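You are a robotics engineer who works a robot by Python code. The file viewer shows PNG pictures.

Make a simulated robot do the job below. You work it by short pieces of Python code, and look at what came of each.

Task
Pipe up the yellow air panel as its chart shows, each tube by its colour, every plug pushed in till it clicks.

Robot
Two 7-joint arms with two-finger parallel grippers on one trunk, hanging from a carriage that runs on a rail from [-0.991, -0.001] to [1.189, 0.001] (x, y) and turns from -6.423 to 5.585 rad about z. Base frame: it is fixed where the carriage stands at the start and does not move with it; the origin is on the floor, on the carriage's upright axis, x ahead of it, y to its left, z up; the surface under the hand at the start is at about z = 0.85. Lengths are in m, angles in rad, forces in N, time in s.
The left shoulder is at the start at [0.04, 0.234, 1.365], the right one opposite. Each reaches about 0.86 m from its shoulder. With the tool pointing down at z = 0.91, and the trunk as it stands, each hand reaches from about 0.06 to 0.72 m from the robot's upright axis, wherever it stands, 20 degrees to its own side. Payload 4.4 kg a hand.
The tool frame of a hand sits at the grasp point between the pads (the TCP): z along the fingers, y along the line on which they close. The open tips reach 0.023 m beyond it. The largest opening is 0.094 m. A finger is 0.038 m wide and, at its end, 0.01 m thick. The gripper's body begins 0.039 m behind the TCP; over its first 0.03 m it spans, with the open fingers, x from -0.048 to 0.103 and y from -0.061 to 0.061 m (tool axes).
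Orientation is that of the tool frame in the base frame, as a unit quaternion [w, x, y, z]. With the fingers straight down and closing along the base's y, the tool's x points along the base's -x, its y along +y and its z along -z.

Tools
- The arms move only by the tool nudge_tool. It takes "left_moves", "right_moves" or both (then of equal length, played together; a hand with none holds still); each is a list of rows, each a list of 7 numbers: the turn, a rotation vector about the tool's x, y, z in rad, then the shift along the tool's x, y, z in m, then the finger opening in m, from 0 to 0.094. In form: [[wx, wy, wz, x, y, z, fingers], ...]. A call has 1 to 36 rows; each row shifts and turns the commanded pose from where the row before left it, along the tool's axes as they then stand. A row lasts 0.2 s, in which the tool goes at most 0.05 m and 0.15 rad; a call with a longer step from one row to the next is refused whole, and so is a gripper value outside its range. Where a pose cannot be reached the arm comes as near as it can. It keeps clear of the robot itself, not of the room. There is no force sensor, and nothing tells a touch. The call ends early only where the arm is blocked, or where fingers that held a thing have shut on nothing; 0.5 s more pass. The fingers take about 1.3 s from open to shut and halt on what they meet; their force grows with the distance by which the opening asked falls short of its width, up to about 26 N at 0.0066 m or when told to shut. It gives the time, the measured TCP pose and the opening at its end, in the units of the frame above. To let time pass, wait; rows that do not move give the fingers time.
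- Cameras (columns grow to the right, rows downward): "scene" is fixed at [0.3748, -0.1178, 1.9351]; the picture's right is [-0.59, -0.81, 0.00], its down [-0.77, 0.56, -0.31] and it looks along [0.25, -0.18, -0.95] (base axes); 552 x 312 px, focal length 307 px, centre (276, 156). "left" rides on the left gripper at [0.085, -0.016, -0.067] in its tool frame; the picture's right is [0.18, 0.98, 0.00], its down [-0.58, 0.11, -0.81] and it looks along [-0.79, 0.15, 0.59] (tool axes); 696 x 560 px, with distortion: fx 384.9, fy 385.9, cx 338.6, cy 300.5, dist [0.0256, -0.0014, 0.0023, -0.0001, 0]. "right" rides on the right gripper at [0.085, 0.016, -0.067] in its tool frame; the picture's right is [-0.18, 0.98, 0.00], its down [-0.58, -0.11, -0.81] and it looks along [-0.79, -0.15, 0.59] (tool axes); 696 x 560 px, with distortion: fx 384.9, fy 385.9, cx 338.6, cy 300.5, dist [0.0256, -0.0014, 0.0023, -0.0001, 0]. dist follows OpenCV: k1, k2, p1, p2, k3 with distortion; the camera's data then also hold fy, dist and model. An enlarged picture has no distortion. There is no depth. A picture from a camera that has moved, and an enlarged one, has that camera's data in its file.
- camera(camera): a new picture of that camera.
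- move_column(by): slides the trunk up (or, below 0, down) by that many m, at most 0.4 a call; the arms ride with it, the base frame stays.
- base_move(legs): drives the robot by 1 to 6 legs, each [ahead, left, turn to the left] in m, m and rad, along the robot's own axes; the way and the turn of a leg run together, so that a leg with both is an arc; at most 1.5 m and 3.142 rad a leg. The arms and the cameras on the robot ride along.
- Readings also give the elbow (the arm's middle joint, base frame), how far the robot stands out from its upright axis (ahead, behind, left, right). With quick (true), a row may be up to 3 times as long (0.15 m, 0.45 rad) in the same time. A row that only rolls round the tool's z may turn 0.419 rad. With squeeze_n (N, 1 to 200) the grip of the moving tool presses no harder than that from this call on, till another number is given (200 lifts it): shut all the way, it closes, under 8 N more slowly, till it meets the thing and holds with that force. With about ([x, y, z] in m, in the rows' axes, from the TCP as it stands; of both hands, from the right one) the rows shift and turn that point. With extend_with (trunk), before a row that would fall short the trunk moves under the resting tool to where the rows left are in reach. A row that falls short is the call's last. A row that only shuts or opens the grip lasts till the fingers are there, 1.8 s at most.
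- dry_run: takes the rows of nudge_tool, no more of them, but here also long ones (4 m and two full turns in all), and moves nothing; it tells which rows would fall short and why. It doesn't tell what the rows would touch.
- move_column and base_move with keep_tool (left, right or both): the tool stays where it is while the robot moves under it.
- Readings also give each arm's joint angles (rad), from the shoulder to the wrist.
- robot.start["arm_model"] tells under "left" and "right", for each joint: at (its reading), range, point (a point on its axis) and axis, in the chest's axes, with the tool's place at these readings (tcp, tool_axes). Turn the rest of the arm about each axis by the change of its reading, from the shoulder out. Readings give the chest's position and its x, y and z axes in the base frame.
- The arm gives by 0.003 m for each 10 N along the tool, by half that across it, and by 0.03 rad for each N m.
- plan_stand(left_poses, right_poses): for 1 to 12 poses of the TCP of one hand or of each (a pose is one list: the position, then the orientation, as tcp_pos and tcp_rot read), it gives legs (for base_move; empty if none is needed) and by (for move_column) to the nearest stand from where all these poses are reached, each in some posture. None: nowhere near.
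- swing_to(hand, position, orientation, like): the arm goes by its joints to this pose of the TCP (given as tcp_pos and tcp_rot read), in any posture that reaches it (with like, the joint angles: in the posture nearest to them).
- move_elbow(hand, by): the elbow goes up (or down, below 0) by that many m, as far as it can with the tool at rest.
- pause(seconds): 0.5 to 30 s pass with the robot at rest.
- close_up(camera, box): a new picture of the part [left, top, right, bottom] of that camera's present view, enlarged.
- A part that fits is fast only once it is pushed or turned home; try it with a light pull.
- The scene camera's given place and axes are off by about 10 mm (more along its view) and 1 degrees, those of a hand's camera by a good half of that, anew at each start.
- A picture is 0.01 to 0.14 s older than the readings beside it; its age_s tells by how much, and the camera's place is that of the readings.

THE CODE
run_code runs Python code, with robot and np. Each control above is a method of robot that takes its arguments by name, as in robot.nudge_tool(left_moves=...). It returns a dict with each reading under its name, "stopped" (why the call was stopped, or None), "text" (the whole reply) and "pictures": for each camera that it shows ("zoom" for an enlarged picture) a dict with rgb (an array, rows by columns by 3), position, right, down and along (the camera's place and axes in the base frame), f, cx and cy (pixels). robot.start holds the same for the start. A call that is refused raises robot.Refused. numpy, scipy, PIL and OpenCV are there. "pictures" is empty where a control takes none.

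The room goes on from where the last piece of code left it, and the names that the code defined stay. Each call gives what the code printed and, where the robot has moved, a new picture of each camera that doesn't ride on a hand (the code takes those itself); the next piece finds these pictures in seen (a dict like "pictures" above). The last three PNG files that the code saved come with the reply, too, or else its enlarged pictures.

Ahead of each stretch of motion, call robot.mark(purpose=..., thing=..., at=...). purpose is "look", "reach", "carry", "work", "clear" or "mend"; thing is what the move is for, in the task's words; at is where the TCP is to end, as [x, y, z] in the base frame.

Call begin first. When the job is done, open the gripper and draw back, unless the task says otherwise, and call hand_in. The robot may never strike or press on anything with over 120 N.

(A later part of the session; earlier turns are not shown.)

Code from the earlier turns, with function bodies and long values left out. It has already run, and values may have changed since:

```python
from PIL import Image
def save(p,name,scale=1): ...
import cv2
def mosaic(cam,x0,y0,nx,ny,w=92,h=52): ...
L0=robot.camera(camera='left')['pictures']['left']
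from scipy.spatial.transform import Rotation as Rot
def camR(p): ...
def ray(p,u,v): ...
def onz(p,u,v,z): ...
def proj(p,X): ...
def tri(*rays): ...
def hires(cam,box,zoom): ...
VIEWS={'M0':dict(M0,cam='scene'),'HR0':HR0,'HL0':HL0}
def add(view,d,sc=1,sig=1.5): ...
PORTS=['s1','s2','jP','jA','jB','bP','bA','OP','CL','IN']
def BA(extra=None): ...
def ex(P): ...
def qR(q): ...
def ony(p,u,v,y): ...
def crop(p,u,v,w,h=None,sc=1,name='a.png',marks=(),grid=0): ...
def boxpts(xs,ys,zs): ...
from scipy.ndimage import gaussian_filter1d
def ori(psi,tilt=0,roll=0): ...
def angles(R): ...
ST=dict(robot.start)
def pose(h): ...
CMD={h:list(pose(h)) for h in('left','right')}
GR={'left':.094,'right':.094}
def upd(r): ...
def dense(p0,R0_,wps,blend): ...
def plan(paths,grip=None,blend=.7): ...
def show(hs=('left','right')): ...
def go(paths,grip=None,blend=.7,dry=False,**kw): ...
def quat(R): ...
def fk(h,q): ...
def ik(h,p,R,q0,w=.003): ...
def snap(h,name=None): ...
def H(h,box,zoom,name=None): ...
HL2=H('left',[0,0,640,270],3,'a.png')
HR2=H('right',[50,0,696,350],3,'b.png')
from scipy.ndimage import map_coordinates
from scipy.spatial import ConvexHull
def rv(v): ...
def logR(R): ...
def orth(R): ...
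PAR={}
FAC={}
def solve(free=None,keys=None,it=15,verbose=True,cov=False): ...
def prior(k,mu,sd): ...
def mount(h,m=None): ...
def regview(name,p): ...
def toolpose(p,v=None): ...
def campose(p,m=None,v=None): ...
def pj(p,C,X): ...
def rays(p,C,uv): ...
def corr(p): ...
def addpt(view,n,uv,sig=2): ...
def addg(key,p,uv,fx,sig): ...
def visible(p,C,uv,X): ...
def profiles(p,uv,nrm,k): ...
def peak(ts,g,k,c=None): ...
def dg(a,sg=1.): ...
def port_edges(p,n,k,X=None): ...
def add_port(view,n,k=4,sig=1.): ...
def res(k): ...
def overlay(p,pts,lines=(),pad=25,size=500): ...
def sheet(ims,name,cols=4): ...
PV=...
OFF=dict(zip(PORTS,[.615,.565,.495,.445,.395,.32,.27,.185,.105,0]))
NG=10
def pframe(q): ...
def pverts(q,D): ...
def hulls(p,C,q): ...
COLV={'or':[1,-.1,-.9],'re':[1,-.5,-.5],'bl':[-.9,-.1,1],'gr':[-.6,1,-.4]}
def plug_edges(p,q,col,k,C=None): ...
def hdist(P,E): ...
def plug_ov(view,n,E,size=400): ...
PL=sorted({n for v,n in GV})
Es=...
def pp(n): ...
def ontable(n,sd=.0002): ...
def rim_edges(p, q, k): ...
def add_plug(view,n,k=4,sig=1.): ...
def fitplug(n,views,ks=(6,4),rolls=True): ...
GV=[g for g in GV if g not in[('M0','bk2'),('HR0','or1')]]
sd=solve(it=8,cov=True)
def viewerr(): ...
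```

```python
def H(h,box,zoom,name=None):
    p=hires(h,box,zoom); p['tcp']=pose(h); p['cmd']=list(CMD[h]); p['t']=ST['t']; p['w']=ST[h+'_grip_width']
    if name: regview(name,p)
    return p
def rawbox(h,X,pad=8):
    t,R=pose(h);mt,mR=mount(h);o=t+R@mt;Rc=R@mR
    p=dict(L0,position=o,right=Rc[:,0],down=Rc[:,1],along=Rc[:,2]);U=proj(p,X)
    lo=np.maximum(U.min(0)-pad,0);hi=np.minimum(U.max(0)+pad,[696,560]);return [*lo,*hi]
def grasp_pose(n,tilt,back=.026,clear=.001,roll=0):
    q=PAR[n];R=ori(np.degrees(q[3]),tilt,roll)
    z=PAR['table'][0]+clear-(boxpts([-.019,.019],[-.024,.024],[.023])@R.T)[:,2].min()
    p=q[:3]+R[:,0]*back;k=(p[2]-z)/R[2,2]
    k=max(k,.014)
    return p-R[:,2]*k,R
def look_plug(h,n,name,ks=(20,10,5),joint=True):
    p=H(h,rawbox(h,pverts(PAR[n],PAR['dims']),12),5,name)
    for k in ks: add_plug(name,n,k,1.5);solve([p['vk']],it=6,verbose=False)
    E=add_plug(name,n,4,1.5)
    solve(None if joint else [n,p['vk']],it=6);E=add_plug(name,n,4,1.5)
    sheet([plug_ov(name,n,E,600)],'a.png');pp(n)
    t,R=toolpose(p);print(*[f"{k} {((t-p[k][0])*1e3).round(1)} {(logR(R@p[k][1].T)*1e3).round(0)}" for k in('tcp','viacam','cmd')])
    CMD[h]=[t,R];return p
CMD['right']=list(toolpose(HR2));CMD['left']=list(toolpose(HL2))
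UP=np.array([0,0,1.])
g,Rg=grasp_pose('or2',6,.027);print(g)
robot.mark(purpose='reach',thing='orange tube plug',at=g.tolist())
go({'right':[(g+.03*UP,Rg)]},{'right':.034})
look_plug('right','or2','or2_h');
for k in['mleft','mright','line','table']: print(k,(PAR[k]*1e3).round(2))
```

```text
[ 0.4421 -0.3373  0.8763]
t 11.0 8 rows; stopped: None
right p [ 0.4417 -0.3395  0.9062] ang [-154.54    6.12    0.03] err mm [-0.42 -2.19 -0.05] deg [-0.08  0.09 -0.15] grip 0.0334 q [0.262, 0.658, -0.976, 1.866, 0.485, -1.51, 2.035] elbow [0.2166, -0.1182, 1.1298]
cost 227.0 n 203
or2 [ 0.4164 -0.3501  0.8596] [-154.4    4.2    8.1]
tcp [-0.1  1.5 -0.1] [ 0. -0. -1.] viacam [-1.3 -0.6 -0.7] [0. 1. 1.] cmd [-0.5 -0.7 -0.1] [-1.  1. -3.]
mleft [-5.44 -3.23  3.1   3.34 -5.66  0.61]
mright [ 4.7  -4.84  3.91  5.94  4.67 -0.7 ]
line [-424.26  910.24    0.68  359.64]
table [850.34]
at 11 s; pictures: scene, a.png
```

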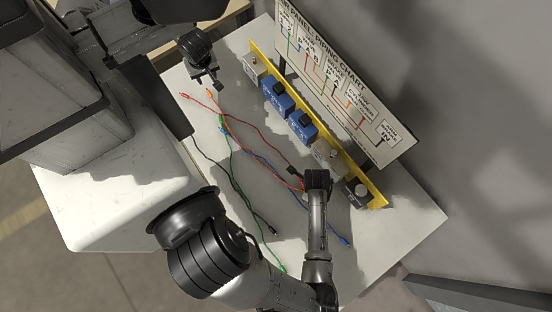

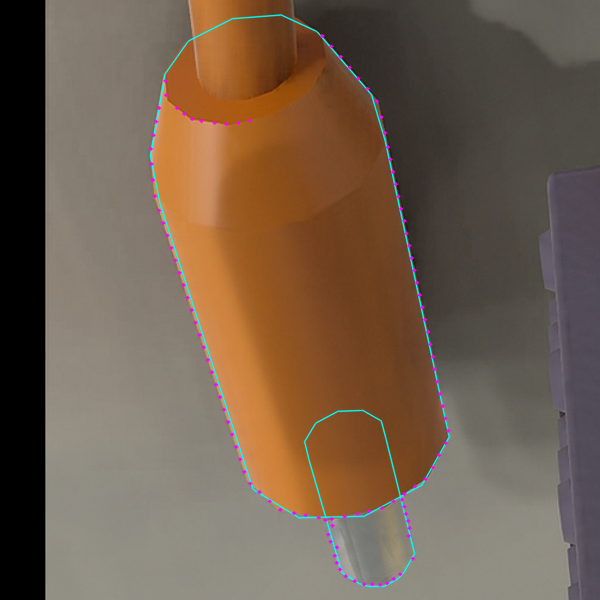

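```python
def grip(h,w,**kw):
    r=robot.nudge_tool(**{h+'_moves':[[0,0,0,0,0,0,w]]},**kw);upd(r);GR[h]=w;print('t',r['t'],'stopped',r['stopped']);show([h]);return r
def down_and_grip(h,g,Rg,via=[]):
    rows,poses=plan({h:via+[(g,Rg,.4)]},None,.5);rows[h+'_moves']+=[[0,0,0,0,0,0,0.]]
    r=robot.nudge_tool(**rows);upd(r);CMD[h]=poses[h][-1];GR[h]=0.;print('t',r['t'],'stopped',r['stopped']);show([h])
def intool(n,p):
    t,R=toolpose(p);q=PAR[n];return R.T@(q[:3]-t),R.T@pframe(q)
def toq(X,F):
    a=Rot.from_matrix(F).as_euler('ZYX');return np.r_[X,a[0],-a[1],a[2]]
HELD={}
def fit_held(h,n,view,ref,sd=(.001,.0002,.001,.01,.04),ks=(14,7,4),file='a.png'):
    p=VIEWS[view];t,R=toolpose(p);s0,F0=ref;s0=s0*[1,0,1]
    u=F0[:,0]*[1,0,1];u/=np.linalg.norm(u);F0=rv(np.cross(F0[:,0],u))@F0
    PAR[n]=toq(t+R@s0,R@F0)
    def f(q,v):
        t,R=toolpose(p,v);a=R.T@pframe(q)[:,0]
        return np.r_[R.T@(q[:3]-t)-s0,a[1],a[2]-u[2]]/sd
    FAC['held',n]=([n,p['vk']],f,0)
    Es,sdv=fitplug(n,[view],ks);sheet([plug_ov(view,n,Es[0],600)],file)
    HELD[h]=intool(n,p);a=HELD[h][1][:,0]
    print('ref',(ref[0]*1e3).round(2),np.degrees(ref[1][1:,0]).round(2),'tip',((ref[0]+.014*ref[1][:,0])*1e3).round(2))
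    print('now',(HELD[h][0]*1e3).round(2),np.degrees(a[1:]).round(2),'tip',((HELD[h][0]+.014*a)*1e3).round(2),'sd',(sdv[:3]*1e3).round(2),np.degrees(sdv[3:]).round(2),'res px',round(2*np.median(np.abs(res(('plug',view,n)))),2))
HB={'right':[265,195,385,330],'left':[295,195,415,330]}
g,Rg=grasp_pose('or2',6,.027)
down_and_grip('right',g,Rg)
p=H('right',HB['right'],4,'or2_g');ref=intool('or2',p)
fit_held('right','or2g','or2_g',ref);snap('right');
```

```text
t 12.9 stopped None
right p [ 0.4419 -0.3375  0.8745] ang [-154.07    6.12    0.  ] err mm [-0.52  0.08 -1.7 ] deg [-0.05  0.11  0.33] grip 0.0135 q [0.246, 0.627, -0.99, 1.772, 0.454, -1.435, 2.007] elbow [0.2273, -0.116, 1.1204]
ref [-26.83   0.08  18.41] [-0.35  1.89] tip [-40.82  -0.01  18.88]
now [-27.01   0.05  18.3 ] [-0.18 -0.47] tip [-41.01   0.01  18.19] sd [0.7  0.28 0.38] [0.41 0.75 4.25] res px 0.56
right cam in tool [ 0.0844  0.0165 -0.0688] [-0.6764 -0.8158  1.6108]
at 13 s; pictures: scene, a.png, right.png
```

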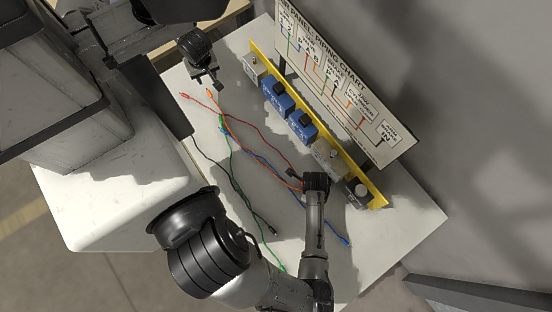

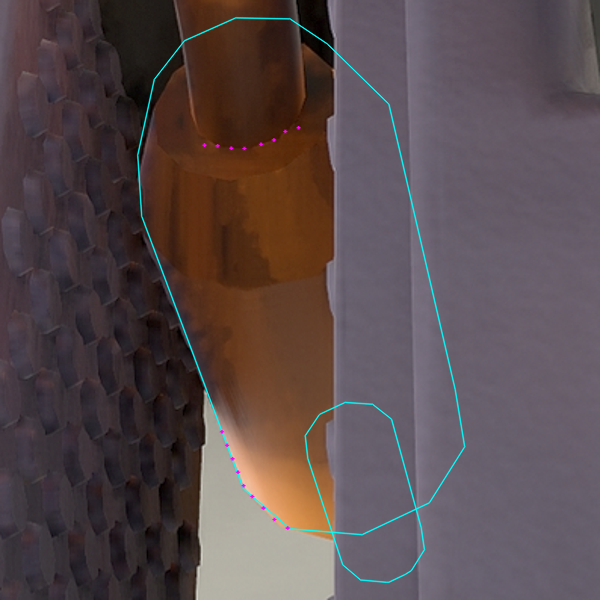

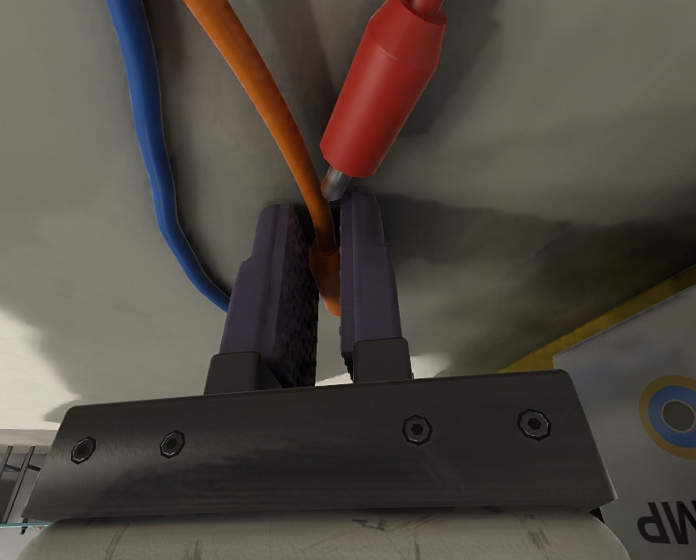

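```python
def rings3(q,D):
    V=pverts(q,D);th=np.arange(NG)*2*np.pi/NG
    T=q[:3]+np.c_[np.full(NG,-D[1]-D[2]),.00305*np.cos(th),.00305*np.sin(th)]@pframe(q).T
    return [V[:NG],V[NG:2*NG],V[2*NG:3*NG],T]
def ring_ov(p,q,E=None,size=700):
    C=campose(p);L=[pj(p,C,r) for r in rings3(q,PAR['dims'])];V,U,hs=hulls(p,C,q)
    return overlay(p,E or [L[0][:1]],L+[U[h] for h in hs],size=size,pad=10)
p=VIEWS['or2_g'];t,R=toolpose(p)
q=PAR['or2']
a=crop(p,p['rgb'].shape[1]*.36,p['rgb'].shape[0]*.55,400,400,1.75,None);a=(255*np.clip(a/160,0,1)**.7).astype(np.uint8)
sheet([ring_ov(p,q),a],'a.png')
```

```text
at 13 s; pictures: a.png
```

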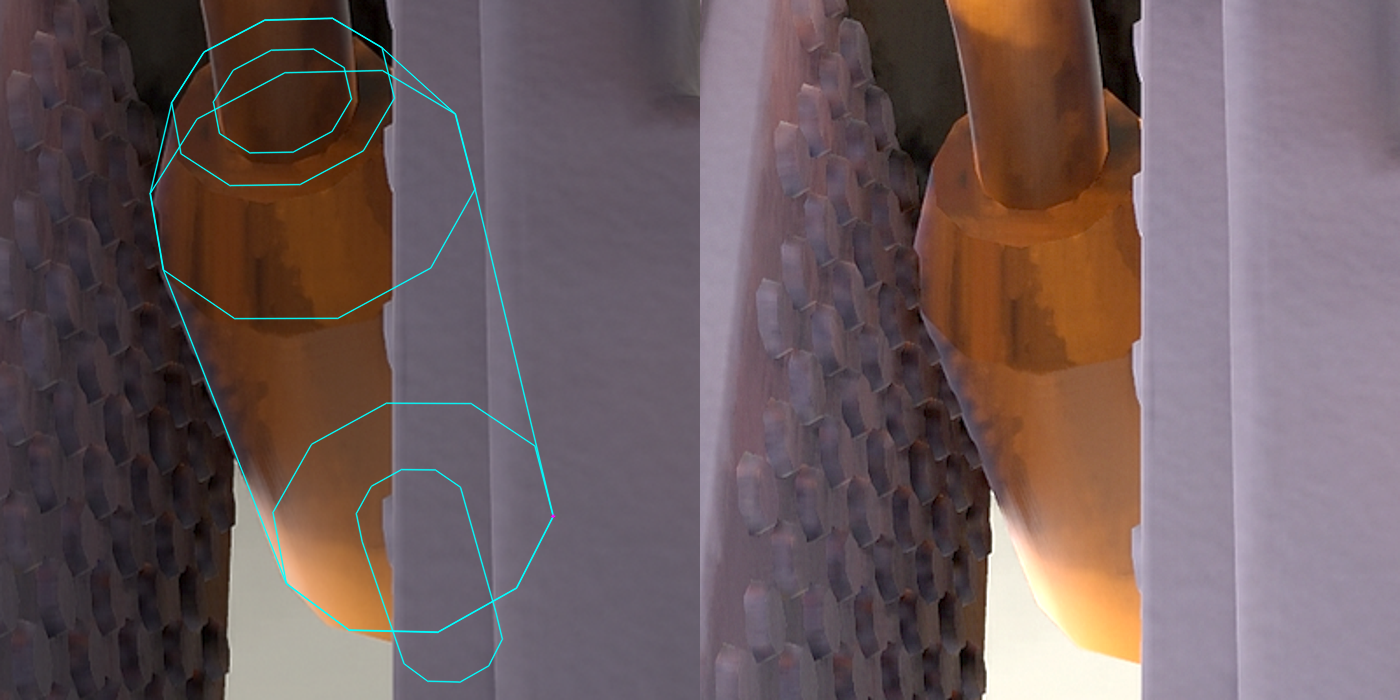

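```python
def held_segs(p,q):
    C=campose(p);Rg=rings3(q,PAR['dims']);ax=pframe(q)[:,0];segs=[]
    for j,V in enumerate(Rg):
        c=V.mean(0);w=C[0]-c;w-=ax*(w@ax);w/=np.linalg.norm(w)
        for a in range(NG):
            b=(a+1)%NG;m=(V[a]+V[b])/2-c
            if m@w/np.linalg.norm(m)>(-.45 if j==2 else .1): segs.append((j*NG+a,j*NG+b))
    hl=hulls(p,C,q)[2][0]
    segs+=[(a,b) for a,b in zip(hl,np.roll(hl,-1)) if a//NG!=b//NG]
    V=np.vstack(Rg);A=[];B=[];T=[]
    for a,b in segs:
        m=max(1,int(np.linalg.norm(V[a]-V[b])/(.0007 if a//NG==b//NG else .0013)))
        for t in(np.arange(m)+.5)/m: A.append(a);B.append(b);T.append(t)
    return np.array(A),np.array(B),np.array(T)
def seg_pts(p,C,q,A,B,T):
    V=np.vstack(rings3(q,PAR['dims']));U=pj(p,C,V);e=U[B]-U[A]
    return U[A]+T[:,None]*e,e[:,::-1]*[1,-1]/np.linalg.norm(e,axis=1)[:,None],V[A]+T[:,None]*(V[B]-V[A])
def vis_held(p,C,uv,X):
    t,R=toolpose(p);o=R.T@(C[0]-t);Y=(X-t)@R;k=(.019-o[0])/(Y[:,0]-o[0]);y=o[1]+k*(Y[:,1]-o[1])
    return y*np.sign(o[1])<p['w']/2-.0004
def fit_held(h,n,view,ref,sd=(.0008,.0002,.001,.008,.04),zr=.0025,pr_=8,file='a.png',quiet=False):
    p=VIEWS[view];t,R=toolpose(p);C=campose(p);s0,F0=ref;s0=s0*[1,0,1]
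    u=F0[:,0]*[1,0,1];u/=np.linalg.norm(u);F0=rv(np.cross(F0[:,0],u))@F0
    Lg=np.log(p['rgb'].astype(np.float32)+25);Lb=cv2.GaussianBlur(Lg,(0,0),2);gx=cv2.Sobel(Lb,-1,1,0)/8;gy=cv2.Sobel(Lb,-1,0,1)/8;Hh,W=Lg.shape[:2]
    cand=[]
    for ro in np.radians(np.arange(-18,18,4)):
        F1=F0@rv([ro,0,0]);q=toq(t+R@s0,R@F1);A,B,T=held_segs(p,q);uv,nr,X=seg_pts(p,C,q,A,B,T);ok=vis_held(p,C,uv,X);A,B,T=A[ok],B[ok],T[ok]
        for pi in np.radians(np.arange(-pr_,pr_+.1,.5)):
            F=rv([0,pi,0])@F1;q=toq(t+R@(s0+.016*(F[:,0]-u)),R@F)
            for dz in np.arange(-zr,zr+1e-5,.0002):
                q2=q.copy();q2[:3]+=R[:,2]*dz;uv,nr,_=seg_pts(p,C,q2,A,B,T);i=np.clip(uv[:,1].astype(int),0,Hh-1);j=np.clip(uv[:,0].astype(int),0,W-1)
                gn=np.linalg.norm(gx[i,j]*nr[:,:1]+gy[i,j]*nr[:,1:],axis=1);gt=np.linalg.norm(gx[i,j]*nr[:,1:]-gy[i,j]*nr[:,:1],axis=1)
                cand.append((np.mean(np.tanh(np.maximum(gn-2*gt,0)/.03)),q2))
    cand.sort(key=lambda c:-c[0]);PAR[n]=cand[0][1]
    def f(q,v):
        t,R=toolpose(p,v);a=R.T@pframe(q)[:,0]
        return np.r_[R.T@(q[:3]-t)-s0,a[1],a[2]-u[2]]/sd
    FAC['held',n]=([n,p['vk']],f,0)
    for k in(5,3,3):
        A,B,T=held_segs(p,PAR[n]);uv,nr,X=seg_pts(p,C,PAR[n],A,B,T);ts,pr=profiles(p,uv,nr,k);d,st=peak(ts,np.linalg.norm(dg(pr,1.),axis=2),k)
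        ok=vis_held(p,C,uv,X)&(st>1.2)&(np.abs(d)<k);E=(uv+nr*d[:,None])[ok];A,B,T=A[ok],B[ok],T[ok]
        def fe(q):
            uv,nr,_=seg_pts(p,C,q,A,B,T);return np.sum((E-uv)*nr,1)/3
        FAC['plug',view,n]=([n],fe,.4);sdv=solve([n],verbose=False,cov=True)[n]
    rr=3*np.median(np.abs(res(('plug',view,n))));FAC.pop(('plug',view,n));FAC.pop(('held',n))
    im=ring_ov(p,PAR[n],[E],560)
    if file: sheet([im],file)
    HELD[h]=intool(n,p);a=HELD[h][1][:,0]
    print('ref',(ref[0]*1e3).round(2),np.degrees(ref[1][1:,0]).round(2),'tip',((ref[0]+.014*ref[1][:,0])*1e3).round(2))
    print('now',(HELD[h][0]*1e3).round(2),np.degrees(a[1:]).round(2),'tip',((HELD[h][0]+.014*a)*1e3).round(2),'sd',(sdv[:3]*1e3).round(2),np.degrees(sdv[3:]).round(2),'res px',round(rr,2),len(E),'score',round(cand[0][0],2))
    return im
fit_held('right','or2g','or2_g',ref);
def ins_pose(h,port,gap,roll=0):
    # tool pose with the plug's shoulder `gap` before the port face
    s0,F=HELD[h];u=F[:,0];tilt=np.degrees(np.arctan2(u[2],-u[0]))
    R=ori(-90,tilt,roll);return PAR[port]+[0,gap,0]-R@s0,R
print(ins_pose('right','OP',.022)[0],angles(ins_pose('right','OP',.022)[1]))
```

```text
ref [-26.83   0.08  18.41] [-0.35  1.89] tip [-40.82  -0.01  18.88]
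now [-27.09   0.09  18.38] [-0.21  2.74] tip [-41.07   0.04  19.05] sd [0.56 0.21 0.36] [0.27 0.58 2.24] res px 0.57 72 score 0.52
[ 0.5445 -0.3744  0.9273] [-90.       2.7446   0.    ]
at 13 s; pictures: a.png
```

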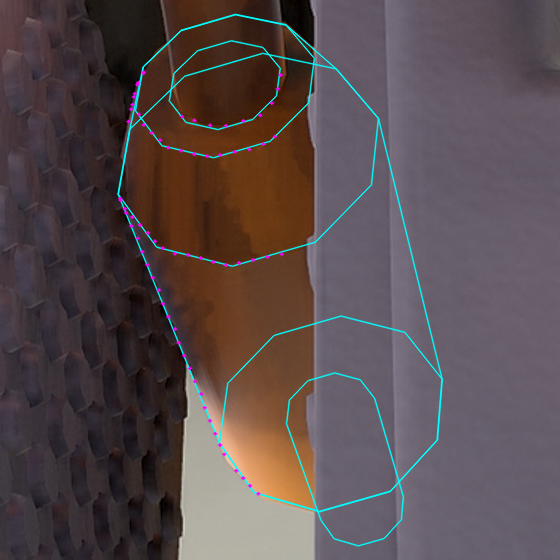

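```python
pi_,Ri=ins_pose('right','OP',.022)
robot.mark(purpose='carry',thing='orange tube plug to JAW CYLINDER OPEN',at=pi_.tolist())
go({'right':[(g+[.005,0,.05],ori(-148,5),.5),(pi_+[-.005,.02,.003],Ri,.6),(pi_,Ri,.4)]})
snap('right')
p=H('right',[0,230,696,400],4,'OP_a');save(p,'b.png')
p=H('right',HB['right'],4,'OP_b');fit_held('right','or2g','OP_b',HELD['right']);
```

```text
t 16.3 15 rows; stopped: None
right p [ 0.5441 -0.372   0.9267] ang [-90.16   2.84  -0.08] err mm [-0.45  2.41 -0.59] deg [-0.09  0.08 -0.16] grip 0.0136 q [0.555, 0.515, -1.274, 1.784, 0.637, -1.464, 1.134] elbow [0.2644, -0.2113, 1.139]
right cam in tool [ 0.0836  0.0166 -0.0673] [-0.679  -0.8147  1.612 ]
ref [-27.09   0.09  18.38] [-0.21  2.74] tip [-41.07   0.04  19.05]
now [-27.32   0.07  18.27] [-0.34  2.2 ] tip [-41.3   -0.01  18.81] sd [0.14 0.56 0.36] [0.25 0.48 2.23] res px 0.41 72 score 0.62
at 16 s; pictures: scene, right.png, a.png
```

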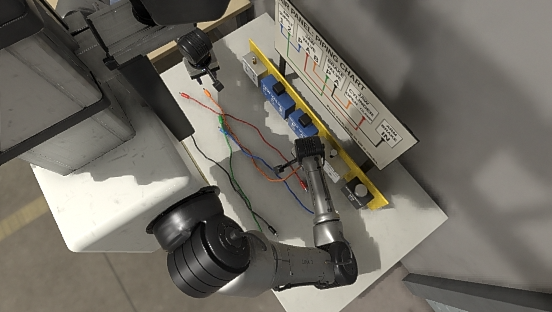

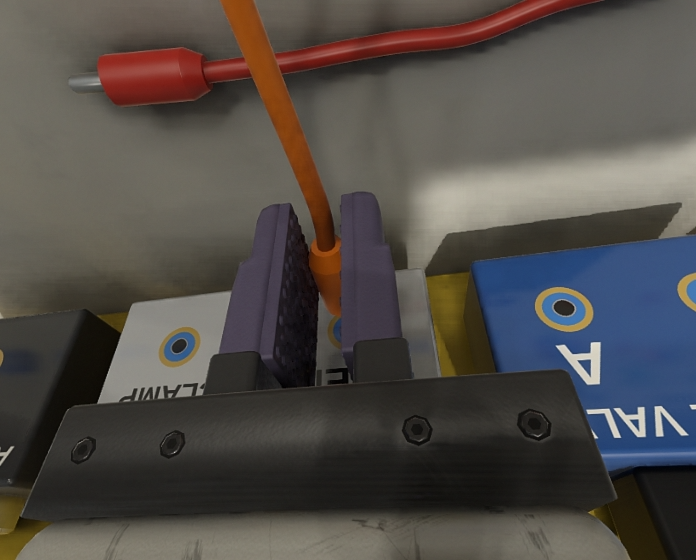

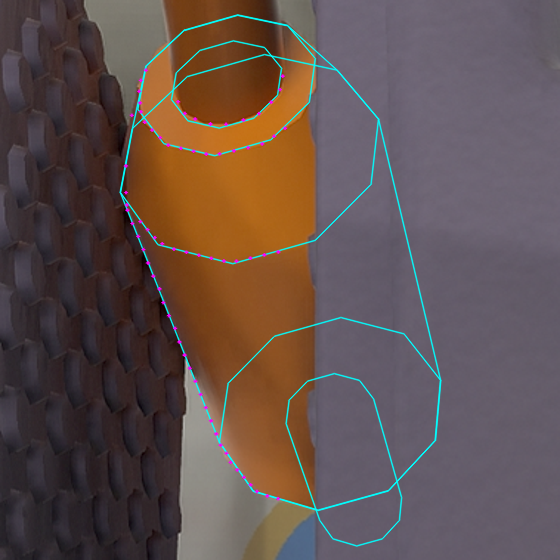

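```python
def locate(view,ks=(16,8,4),joint=False,file='b.png',skip=()):
    p=VIEWS[view];Hh,W=p['rgb'].shape[:2]
    ns=[n for n in PORTS if n not in skip and (lambda u:-40<u[0]<W+40 and -40<u[1]<Hh+40)(pj(p,campose(p),PAR[n])[0])]
    for k in ks:
        for n in ns: FAC.pop(('ring',view,n),None)
        Es={n:add_port(view,n,k,max(1,k/4)) for n in ns};sd=solve([p['vk']],verbose=False,cov=True)
    if joint: solve(it=5)
    ns=[n for n in ns if ('ring',view,n) in FAC]
    print([(n,len(res(('ring',view,n))),round(float(2*np.median(np.abs(res(('ring',view,n))))),2)) for n in ns])
    t,R=toolpose(p);print(*[f"{k} {((t-p[k][0])*1e3).round(1)} {(logR(R@p[k][1].T)*1e3).round(0)}" for k in('tcp','viacam','cmd')])
    if file and ns: sheet([overlay(p,Es[n],size=280,pad=10) for n in ns],file,5)
def offset(h,view,port):
    t,R=toolpose(VIEWS[view]);s0,F=HELD[h];sh=t+R@s0;u=R@F[:,0]
    print('shoulder-port mm',((sh-PAR[port])*1e3).round(2),'tip-port',((sh+.014*u-PAR[port])*1e3).round(2),'axis deg',np.degrees(u[[0,2]]).round(2));return sh-PAR[port]
locate('OP_a');offset('right','OP_a','OP')
solve(it=5);locate('OP_a',(4,));offset('right','OP_a','OP')
for k in['mleft','mright','line','table','ring']: print(k,(PAR[k]*1e3).round(2))
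fit_held('right','or2g','OP_b',HELD['right'],file=None,zr=.001,pr_=2);offset('right','OP_a','OP')
```

```text
[('bA', 96, 0.25), ('OP', 20, 0.26), ('CL', 96, 0.23)]
tcp [ 1.6 -1.6  0.2] [-0. -2. -1.] viacam [ 1.3 -0.9  0.4] [-2.  1. -1.] cmd [ 1.2  0.8 -0.4] [-2. -1. -4.]
shoulder-port mm [ 1.1  22.54 -0.22] tip-port [ 0.96  8.54 -0.06] axis deg [-0.55  0.65]
cost 238.1 n 215
[('bA', 96, 0.24), ('OP', 20, 0.24), ('CL', 96, 0.23)]
tcp [ 1.3 -1.3  0.2] [ 0. -2. -0.] viacam [ 1.  -0.6  0.4] [-1.  1. -0.] cmd [ 0.9  1.1 -0.4] [-2. -1. -3.]
shoulder-port mm [ 1.09 22.6  -0.21] tip-port [ 0.97  8.6  -0.06] axis deg [-0.51  0.63]
mleft [-5.57 -2.79  3.05  3.25 -5.66  0.59]
mright [ 4.52 -4.87  4.01  5.87  4.67 -0.68]
line [-424.01  910.17    0.69  359.35]
table [850.31]
ring [10.1   7.51  0.01]
ref [-27.32   0.07  18.27] [-0.34  2.2 ] tip [-41.3   -0.01  18.81]
now [-27.5    0.07  18.33] [-0.31  2.09] tip [-41.49  -0.    18.84] sd [0.14 0.56 0.36] [0.25 0.47 2.23] res px 0.45 75 score 0.65
shoulder-port mm [ 1.09 22.42 -0.26] tip-port [ 0.97  8.42 -0.08] axis deg [-0.48  0.74]
at 16 s; pictures: b.png
```

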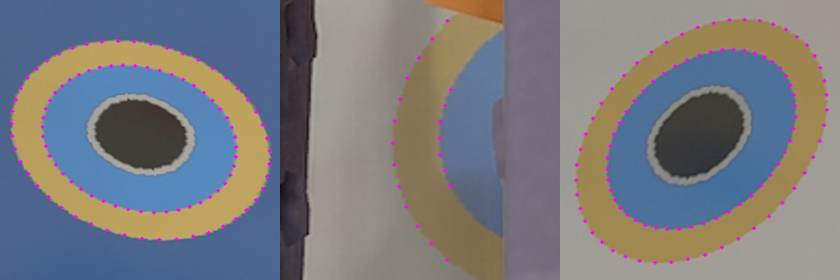

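```python
def check(h,port,name,n,zr=.001,pr_=3,box=[0,215,696,390]):
    p=H(h,box,4,name);locate(name);fit_held(h,n,name,HELD[h],zr=zr,pr_=pr_);return offset(h,name,port)
CMD['right']=list(toolpose(VIEWS['OP_a']))
robot.mark(purpose='work',thing='orange tube plug into JAW CYLINDER OPEN',at=ins_pose('right','OP',0)[0].tolist())
go({'right':[(*ins_pose('right','OP',.018),.08),(*ins_pose('right','OP',.009),.1)]},blend=.3)
check('right','OP','OP_c','or2g');
```

```text
t 17.5 5 rows; stopped: None
right p [ 0.5452 -0.3858  0.9276] ang [-89.68   2.11  -0.01] err mm [0.95 1.14 0.12] deg [-0.02  0.01  0.32] grip 0.0136 q [0.576, 0.503, -1.264, 1.747, 0.667, -1.468, 1.1] elbow [0.2656, -0.215, 1.1435]
[('bA', 96, 0.23), ('OP', 20, 0.21), ('CL', 96, 0.19)]
tcp [-0.8  0.7  0.4] [ 0.  1. -1.] viacam [ 0.1  1.3 -0.8] [-1.  0. -0.] cmd [0.1 1.8 0.6] [0. 1. 5.]
ref [-27.5    0.07  18.33] [-0.31  2.09] tip [-41.49  -0.    18.84]
now [-27.61   0.05  18.35] [-0.29  1.98] tip [-41.6   -0.02  18.84] sd [0.14 0.55 0.37] [0.26 0.52 2.27] res px 0.52 75 score 0.69
shoulder-port mm [ 0.23 10.73  0.54] tip-port [ 0.22 -3.27  0.56] axis deg [-0.01  0.1 ]
at 18 s; pictures: scene, b.png, a.png
```

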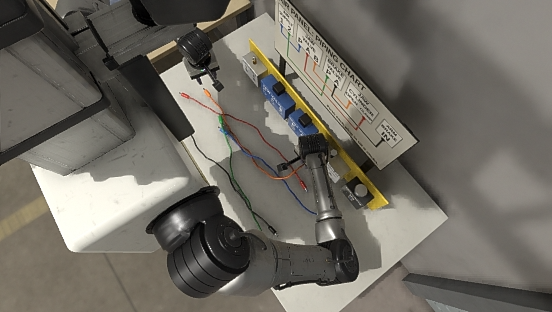

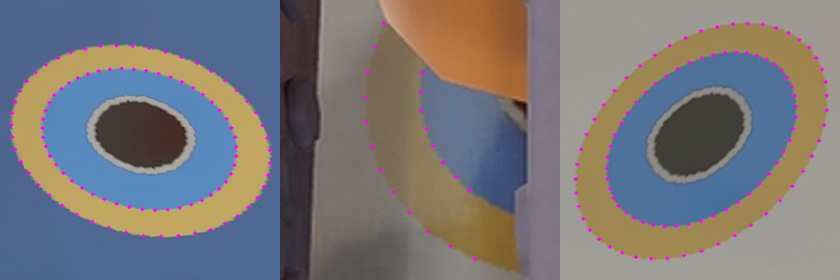

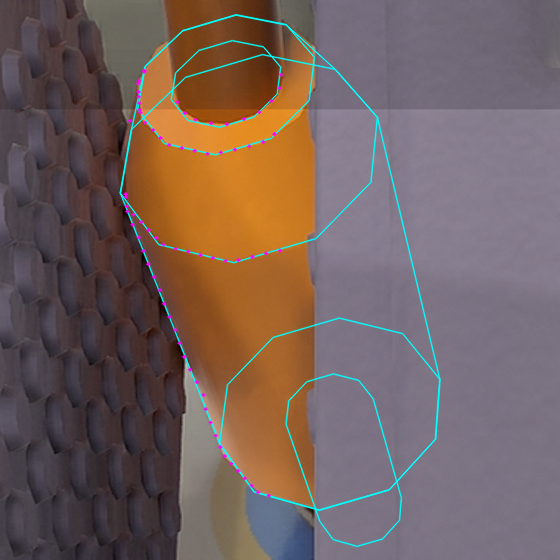

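```python
def shift(h,d,v=.1): return (CMD[h][0]+np.array(d),CMD[h][1],v)
go({'right':[shift('right',[0,-.0125,-.0003])]},blend=.3)
check('right','OP','OP_d','or2g',zr=.003);
```

```text
t 19.0 5 rows; stopped: None
right p [ 0.5449 -0.395   0.9258] ang [-89.68   1.54  -0.25] err mm [ 0.65  4.44 -1.38] deg [0.55 0.25 0.32] grip 0.0136 q [0.6, 0.492, -1.272, 1.71, 0.691, -1.457, 1.086] elbow [0.2679, -0.2231, 1.148]
[('bA', 96, 0.23), ('CL', 96, 0.16)]
tcp [-0.6  1.1  1.3] [ 0. -1. -0.] viacam [-0.8  1.   1.2] [-1.  2. -1.] cmd [ 0.1  5.5 -0.1] [10.  4.  5.]
ref [-27.61   0.05  18.35] [-0.29  1.98] tip [-41.6   -0.02  18.84]
now [-27.68   0.01  17.74] [-0.17 -0.22] tip [-41.68  -0.03  17.68] sd [0.14 0.55 0.37] [0.26 0.51 2.32] res px 0.53 73 score 0.76
shoulder-port mm [ 0.11  2.03 -0.07] tip-port [  0.14 -11.97   0.36] axis deg [0.14 1.76]
at 19 s; pictures: scene, b.png, a.png
```

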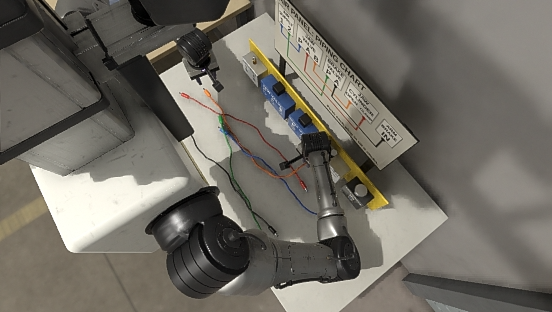

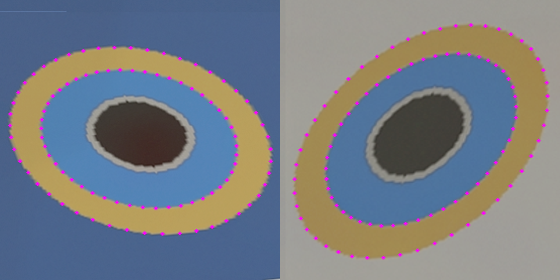

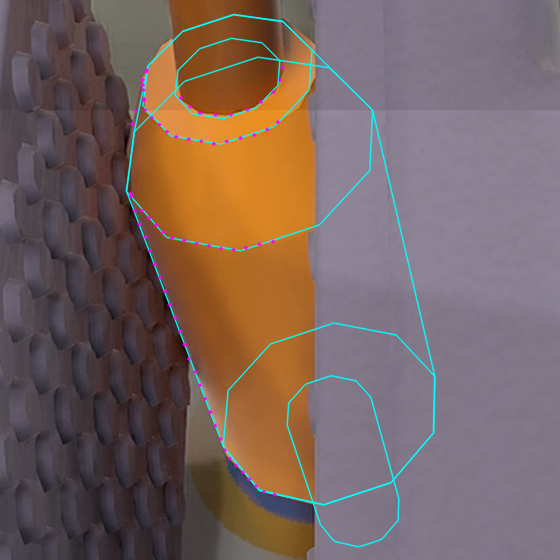

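```python
go({'right':[shift('right',[0,-.0025,0])]},blend=.2)
check('right','OP','OP_e','or2g',zr=.003);
```

```text
t 19.5 2 rows; stopped: None
right p [ 0.5439 -0.3973  0.9271] ang [-89.68   1.46  -0.33] err mm [-0.35  4.64 -0.08] deg [0.63 0.33 0.32] grip 0.0136 q [0.602, 0.489, -1.271, 1.703, 0.693, -1.457, 1.082] elbow [0.2686, -0.2252, 1.1479]
[('bA', 96, 0.22), ('CL', 96, 0.2)]
tcp [0.4 1.8 0.1] [-0. -2. -1.] viacam [ 0.4  0.8 -0.8] [-1.  2. -0.] cmd [ 0.1  6.4 -0. ] [11.  4.  5.]
ref [-27.68   0.01  17.74] [-0.17 -0.22] tip [-41.68  -0.03  17.68]
now [-27.71   0.03  17.65] [-0.13 -0.41] tip [-41.71  -0.    17.55] sd [0.14 0.55 0.37] [0.25 0.52 2.35] res px 0.51 71 score 0.76
shoulder-port mm [0.12 0.4  0.07] tip-port [  0.16 -13.6    0.52] axis deg [0.15 1.87]
at 20 s; pictures: scene, b.png, a.png
```

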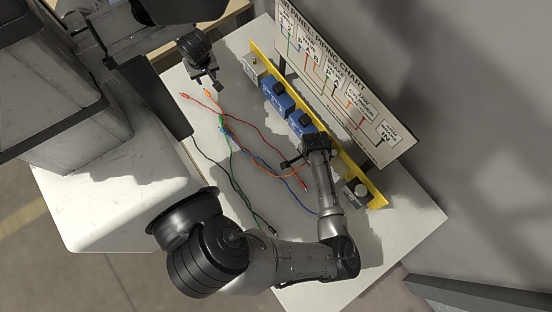

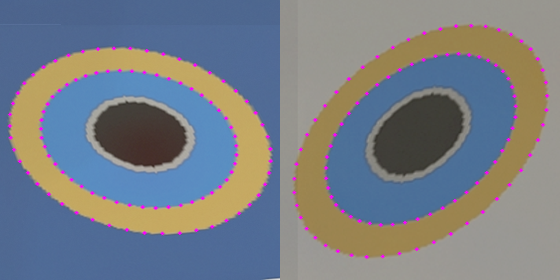

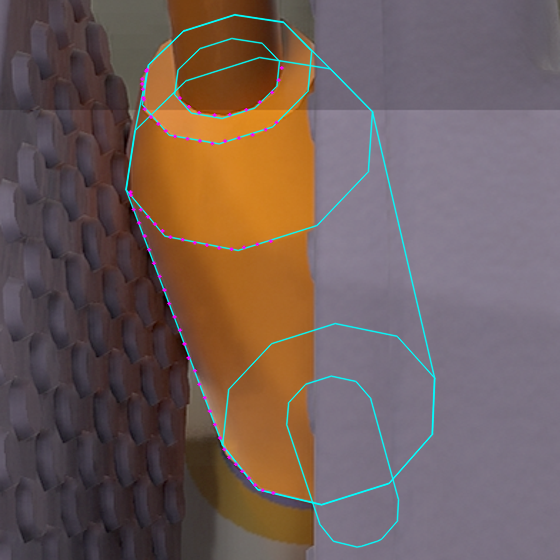

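```python
go({'right':[shift('right',[0,-.002,0])]},blend=.2)
check('right','OP','OP_f','or2g',zr=.002);
```

```text
t 20.2 2 rows; stopped: None
right p [ 0.5439 -0.3975  0.9273] ang [-89.84   1.13  -0.33] err mm [-0.35  6.44  0.12] deg [0.95 0.33 0.16] grip 0.0136 q [0.606, 0.487, -1.269, 1.7, 0.7, -1.461, 1.08] elbow [0.2714, -0.2266, 1.1446]
[('bA', 96, 0.22), ('CL', 96, 0.2)]
tcp [0.5 1.8 0.1] [-0. -1.  1.] viacam [ 1.3  1.  -0.8] [-0. -1. -1.] cmd [0.2 8.2 0.2] [16.  5.  3.]
ref [-27.71   0.03  17.65] [-0.13 -0.41] tip [-41.71  -0.    17.55]
now [-27.7    0.03  17.66] [-0.04 -0.43] tip [-41.7    0.02  17.55] sd [0.15 0.54 0.38] [0.27 0.55 2.43] res px 0.54 71 score 0.76
shoulder-port mm [0.16 0.31 0.09] tip-port [  0.2  -13.69   0.48] axis deg [0.17 1.58]
at 20 s; pictures: scene, b.png, a.png
```

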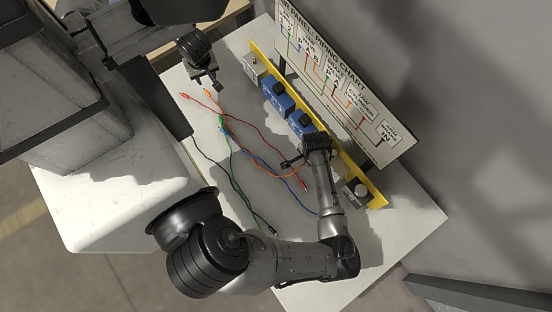

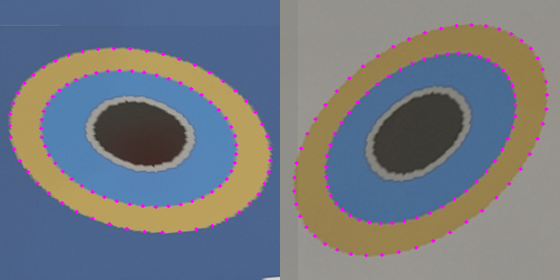

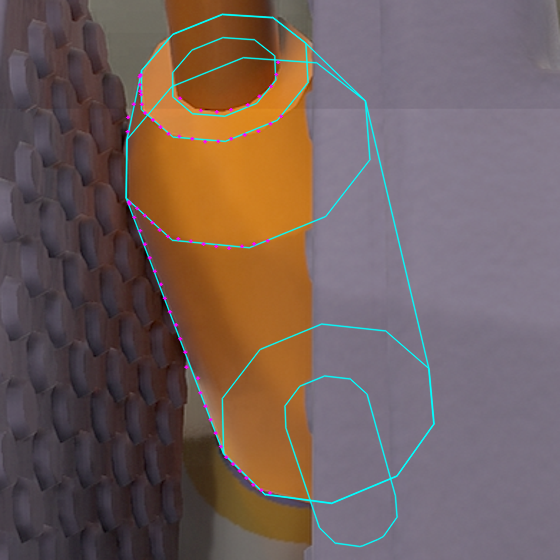

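```python
go({'right':[shift('right',[0,.0095,0],.15)]},blend=.2)
check('right','OP','OP_g','or2g',zr=.002);
```

```text
t 21.0 3 rows; stopped: None
right p [ 0.5439 -0.3973  0.927 ] ang [-89.84   1.54  -0.25] err mm [-0.35 -2.86 -0.18] deg [0.55 0.25 0.16] grip 0.0136 q [0.595, 0.492, -1.271, 1.712, 0.686, -1.456, 1.087] elbow [0.27, -0.2228, 1.1457]
[('bA', 96, 0.23), ('CL', 96, 0.24)]
tcp [0.5 1.8 0.1] [-2. -1.  1.] viacam [ 0.6 -0.8  0.6] [ 1.  1. -1.] cmd [ 0.1 -1.1 -0.1] [7. 3. 4.]
ref [-27.7    0.03  17.66] [-0.04 -0.43] tip [-41.7    0.02  17.55]
now [-27.69   0.04  17.63] [-0.11 -0.42] tip [-41.69   0.01  17.52] sd [0.14 0.54 0.37] [0.26 0.57 2.41] res px 0.61 72 score 0.76
shoulder-port mm [0.14 0.39 0.12] tip-port [  0.17 -13.6    0.63] axis deg [0.11 2.08]
at 21 s; pictures: scene, b.png, a.png
```

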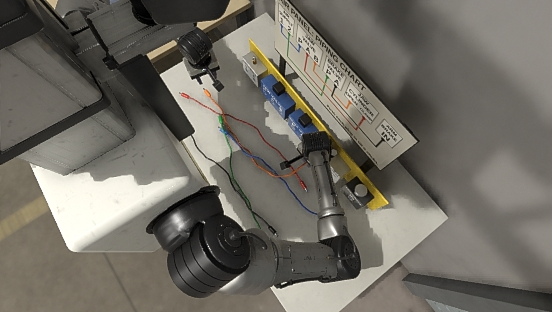

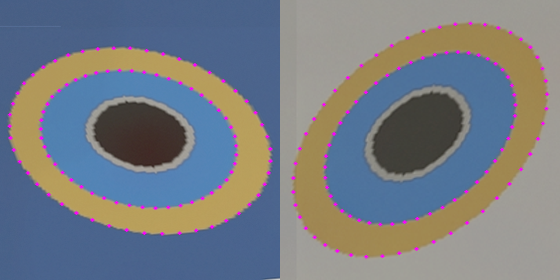

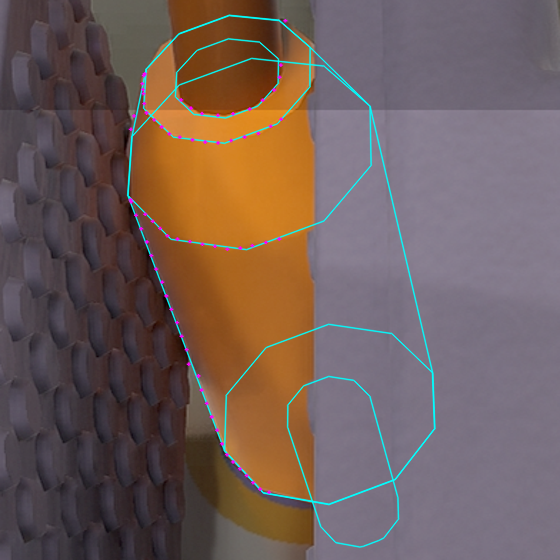

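```python
go({'right':[shift('right',[0,.0025,0],.15)]},blend=.2)
check('right','OP','OP_h','or2g',zr=.002);
```

```text
t 21.6 2 rows; stopped: None
right p [ 0.5439 -0.3971  0.9271] ang [-89.84   2.11  -0.17] err mm [-0.35 -5.16 -0.08] deg [-0.02  0.16  0.16] grip 0.0136 q [0.593, 0.494, -1.271, 1.716, 0.681, -1.454, 1.089] elbow [0.2724, -0.2228, 1.1455]
[('bA', 96, 0.23), ('CL', 96, 0.24)]
tcp [0.4 1.8 0. ] [ 1. -1.  1.] viacam [-0.  -0.3 -0.1] [-2.  2. -1.] cmd [ 0.1 -3.4 -0.1] [1. 2. 4.]
ref [-27.69   0.04  17.63] [-0.11 -0.42] tip [-41.69   0.01  17.52]
now [-27.71   0.05  17.8 ] [-0.03  0.01] tip [-41.71   0.04  17.8 ] sd [0.15 0.55 0.37] [0.27 0.55 2.44] res px 0.52 71 score 0.75
shoulder-port mm [0.12 0.46 0.15] tip-port [  0.16 -13.53   0.65] axis deg [0.18 2.02]
at 22 s; pictures: scene, b.png, a.png
```

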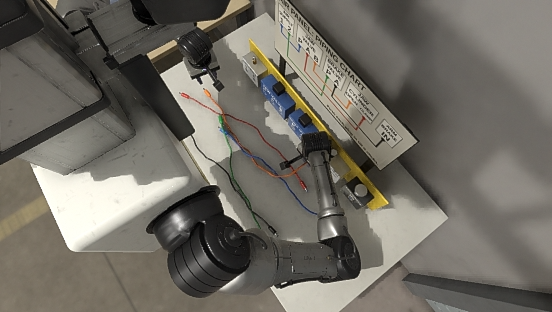

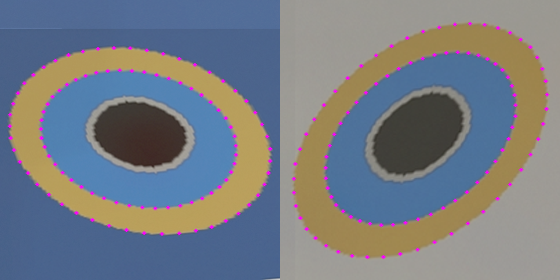

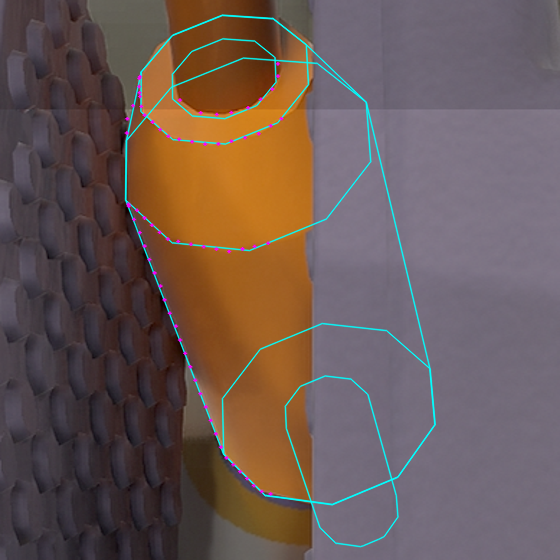

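```python
def forget(view):
    for k in list(FAC):
        if k[0] in('ring','plug') and k[1]==view: FAC.pop(k)
    FAC.pop(('prior',VIEWS[view]['vk']),None)
for v in['OP_d','OP_e','OP_f','OP_g','OP_h']: forget(v)
def release_and_go(h,wps,w=.034,relax=.003,w2=None,blend=.7):
    p0,R0_=CMD[h];d=np.array([0,-relax,0]);pre=[[0,0,0,*map(float,R0_.T@d),0.],[0,0,0,0,0,0,w]]
    CMD[h]=[p0+d,R0_];GR[h]=w
    rows,poses=plan({h:[(p0+d+[0,.008,0]-.036*R0_[:,2],R0_,.5)]+wps},{h:(lambda s_:w if s_<.4 else (w2 or w))},blend)
    r=robot.nudge_tool(**{h+'_moves':pre+rows[h+'_moves']});upd(r);CMD[h]=poses[h][-1];GR[h]=w2 or w
    print('t',r['t'],'stopped',r['stopped']);show([h])
    if r['stopped']: print(r['text']);raise RuntimeError('stopped')
g,Rg=grasp_pose('red2',4,.026)
robot.mark(purpose='clear',thing='orange tube plug',at=(CMD['right'][0]+[0,-.003,0]).tolist())
def release(h,w=.034,relax=.003):
    p0,R0_=CMD[h];d=np.array([0,-relax,0])
    r=robot.nudge_tool(**{h+'_moves':[[0,0,0,*map(float,R0_.T@d),0.],[0,0,0,0,0,0,w]]});upd(r);CMD[h]=[p0+d,R0_];GR[h]=w;print('released',r['stopped'],r[h+'_grip_width'])
def out(h):
    p0,R0_=CMD[h];return (p0+[0,.008,0]-.036*R0_[:,2],R0_,.5)
release('right')
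robot.mark(purpose='reach',thing='red tube plug',at=g.tolist())
go({'right':[out('right'),(g+.075*UP,Rg),(g+.03*UP,Rg,.6)]})
look_plug('right','red2','red2_h');snap('right')
def scene(name='b.png',box=[150,60,380,290],z=4):
    p=hires('scene',box,z);regview('S',p);save(p,name);return p
scene();
```

```text
released None 0.0336
t 26.9 19 rows; stopped: None
right p [ 0.5085 -0.3381  0.9055] ang [174.94   4.03  -0.4 ] err mm [ 0.64 -1.81 -0.08] deg [ 0.4  -0.    0.35] grip 0.0336 q [0.202, 0.449, -0.874, 1.812, 0.405, -1.651, 2.499] elbow [0.2871, -0.1114, 1.0905]
cost 256.8 n 227
red2 [ 0.4806 -0.3336  0.8578] [174.4   0.2  28.6]
tcp [ 0.6  0.6 -0.1] [-0. -1.  0.] viacam [-0.4 -1.6 -1.1] [0. 1. 0.] cmd [ 1.2 -1.2 -0.1] [ 7. -1.  7.]
right cam in tool [ 0.0849  0.0142 -0.0686] [-0.6766 -0.8168  1.6106]
at 27 s; pictures: scene, a.png, right.png, b.png
```

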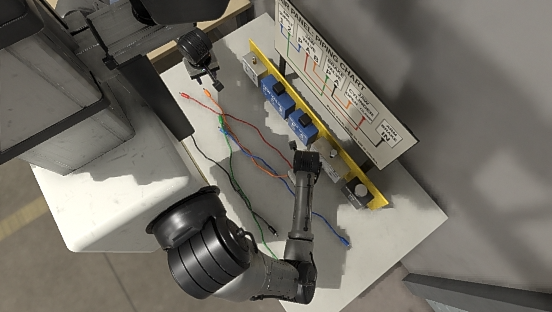

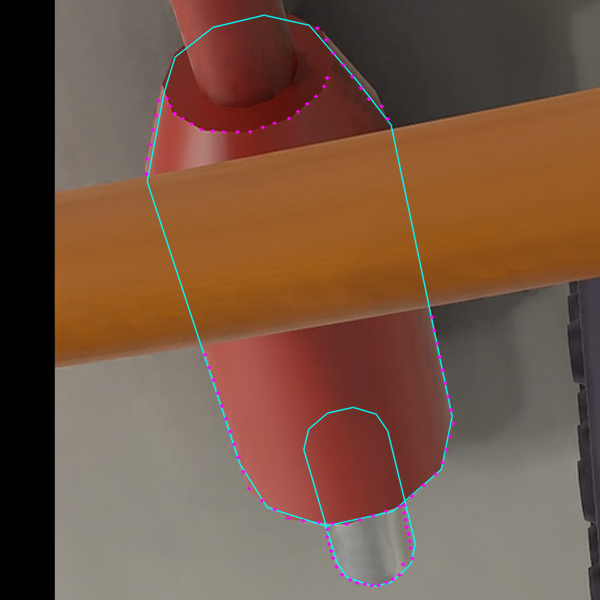

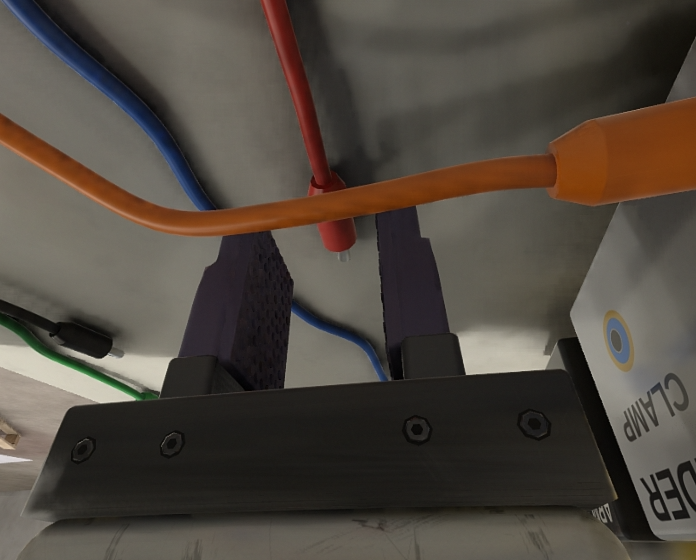

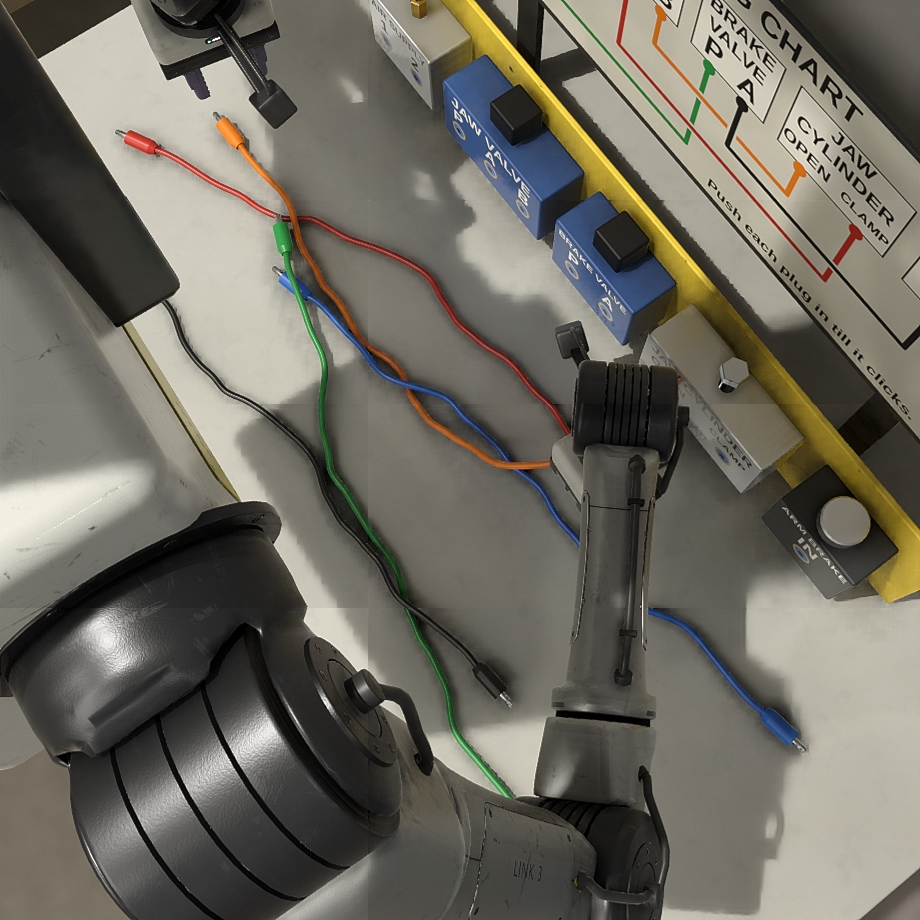

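```python
g,Rg=grasp_pose('red2',4,.026)
down_and_grip('right',g,Rg)
p=H('right',HB['right'],4,'red2_g');ref=intool('red2',p)
fit_held('right','red2g','red2_g',ref);
```

```text
t 28.8 stopped None
right p [ 0.5071 -0.3358  0.8747] ang [174.39   3.89   0.31] err mm [-0.7   0.49 -1.01] deg [-0.31 -0.08 -0.01] grip 0.0136 q [0.182, 0.433, -0.88, 1.73, 0.37, -1.564, 2.487] elbow [0.2922, -0.108, 1.0856]
ref [-26.     0.19  19.43] [-0.11  3.68] tip [-39.97   0.16  20.33]
now [-25.84  -0.    19.42] [0.08 3.06] tip [-39.82   0.02  20.17] sd [0.56 0.18 0.37] [0.28 0.55 2.49] res px 0.31 66 score 0.67
at 29 s; pictures: scene, a.png
```

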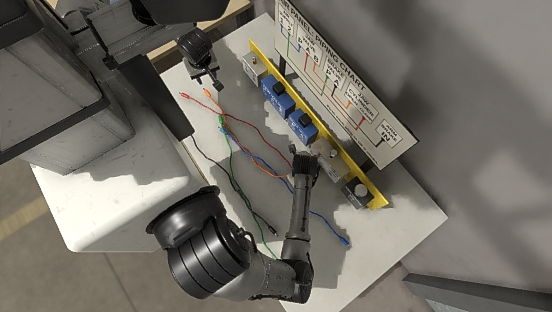

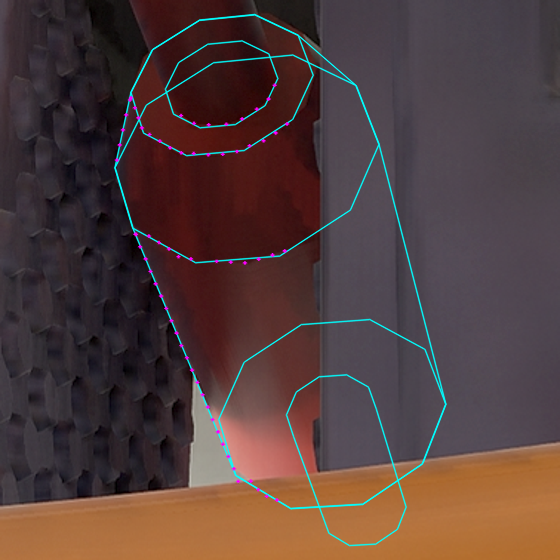

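```python
pi_,Ri=ins_pose('right','CL',.021)
robot.mark(purpose='carry',thing='red tube plug to JAW CYLINDER CLAMP',at=pi_.tolist())
go({'right':[(g+[-.012,0,.03],ori(-176,4),.5),(pi_+[0,.025,0],Ri,.6),(pi_,Ri,.35)]})
check('right','CL','CL_a','red2g',zr=.002,pr_=6);snap('right');
```

```text
t 32.9 18 rows; stopped: None
right p [ 0.4636 -0.377   0.9299] ang [-90.17   3.08  -0.32] err mm [-0.79 -0.69  1.59] deg [-0.01  0.32 -0.17] grip 0.0136 q [0.552, 0.703, -1.251, 1.838, 0.698, -1.372, 1.052] elbow [0.2, -0.1876, 1.1705]
[('OP', 55, 0.23), ('IN', 96, 0.19)]
tcp [-0.   2.  -0.9] [ 1. -0. -1.] viacam [ 0.5  0.  -1.3] [ 0.  1. -1.] cmd [-0.8  1.4  0.7] [ 1.  5. -4.]
ref [-25.84  -0.    19.42] [0.08 3.06] tip [-39.82   0.02  20.17]
now [-25.89   0.01  19.53] [-0.05  3.13] tip [-39.87  -0.    20.3 ] sd [0.15 0.55 0.36] [0.28 0.5  2.36] res px 0.35 68 score 0.75
shoulder-port mm [-0.99 22.32  0.54] tip-port [-1.06  8.32  0.52] axis deg [-0.29 -0.1 ]
right cam in tool [ 0.0863  0.0162 -0.0677] [-0.6777 -0.8173  1.6116]
at 36 s; pictures: scene, b.png, a.png, right.png
```

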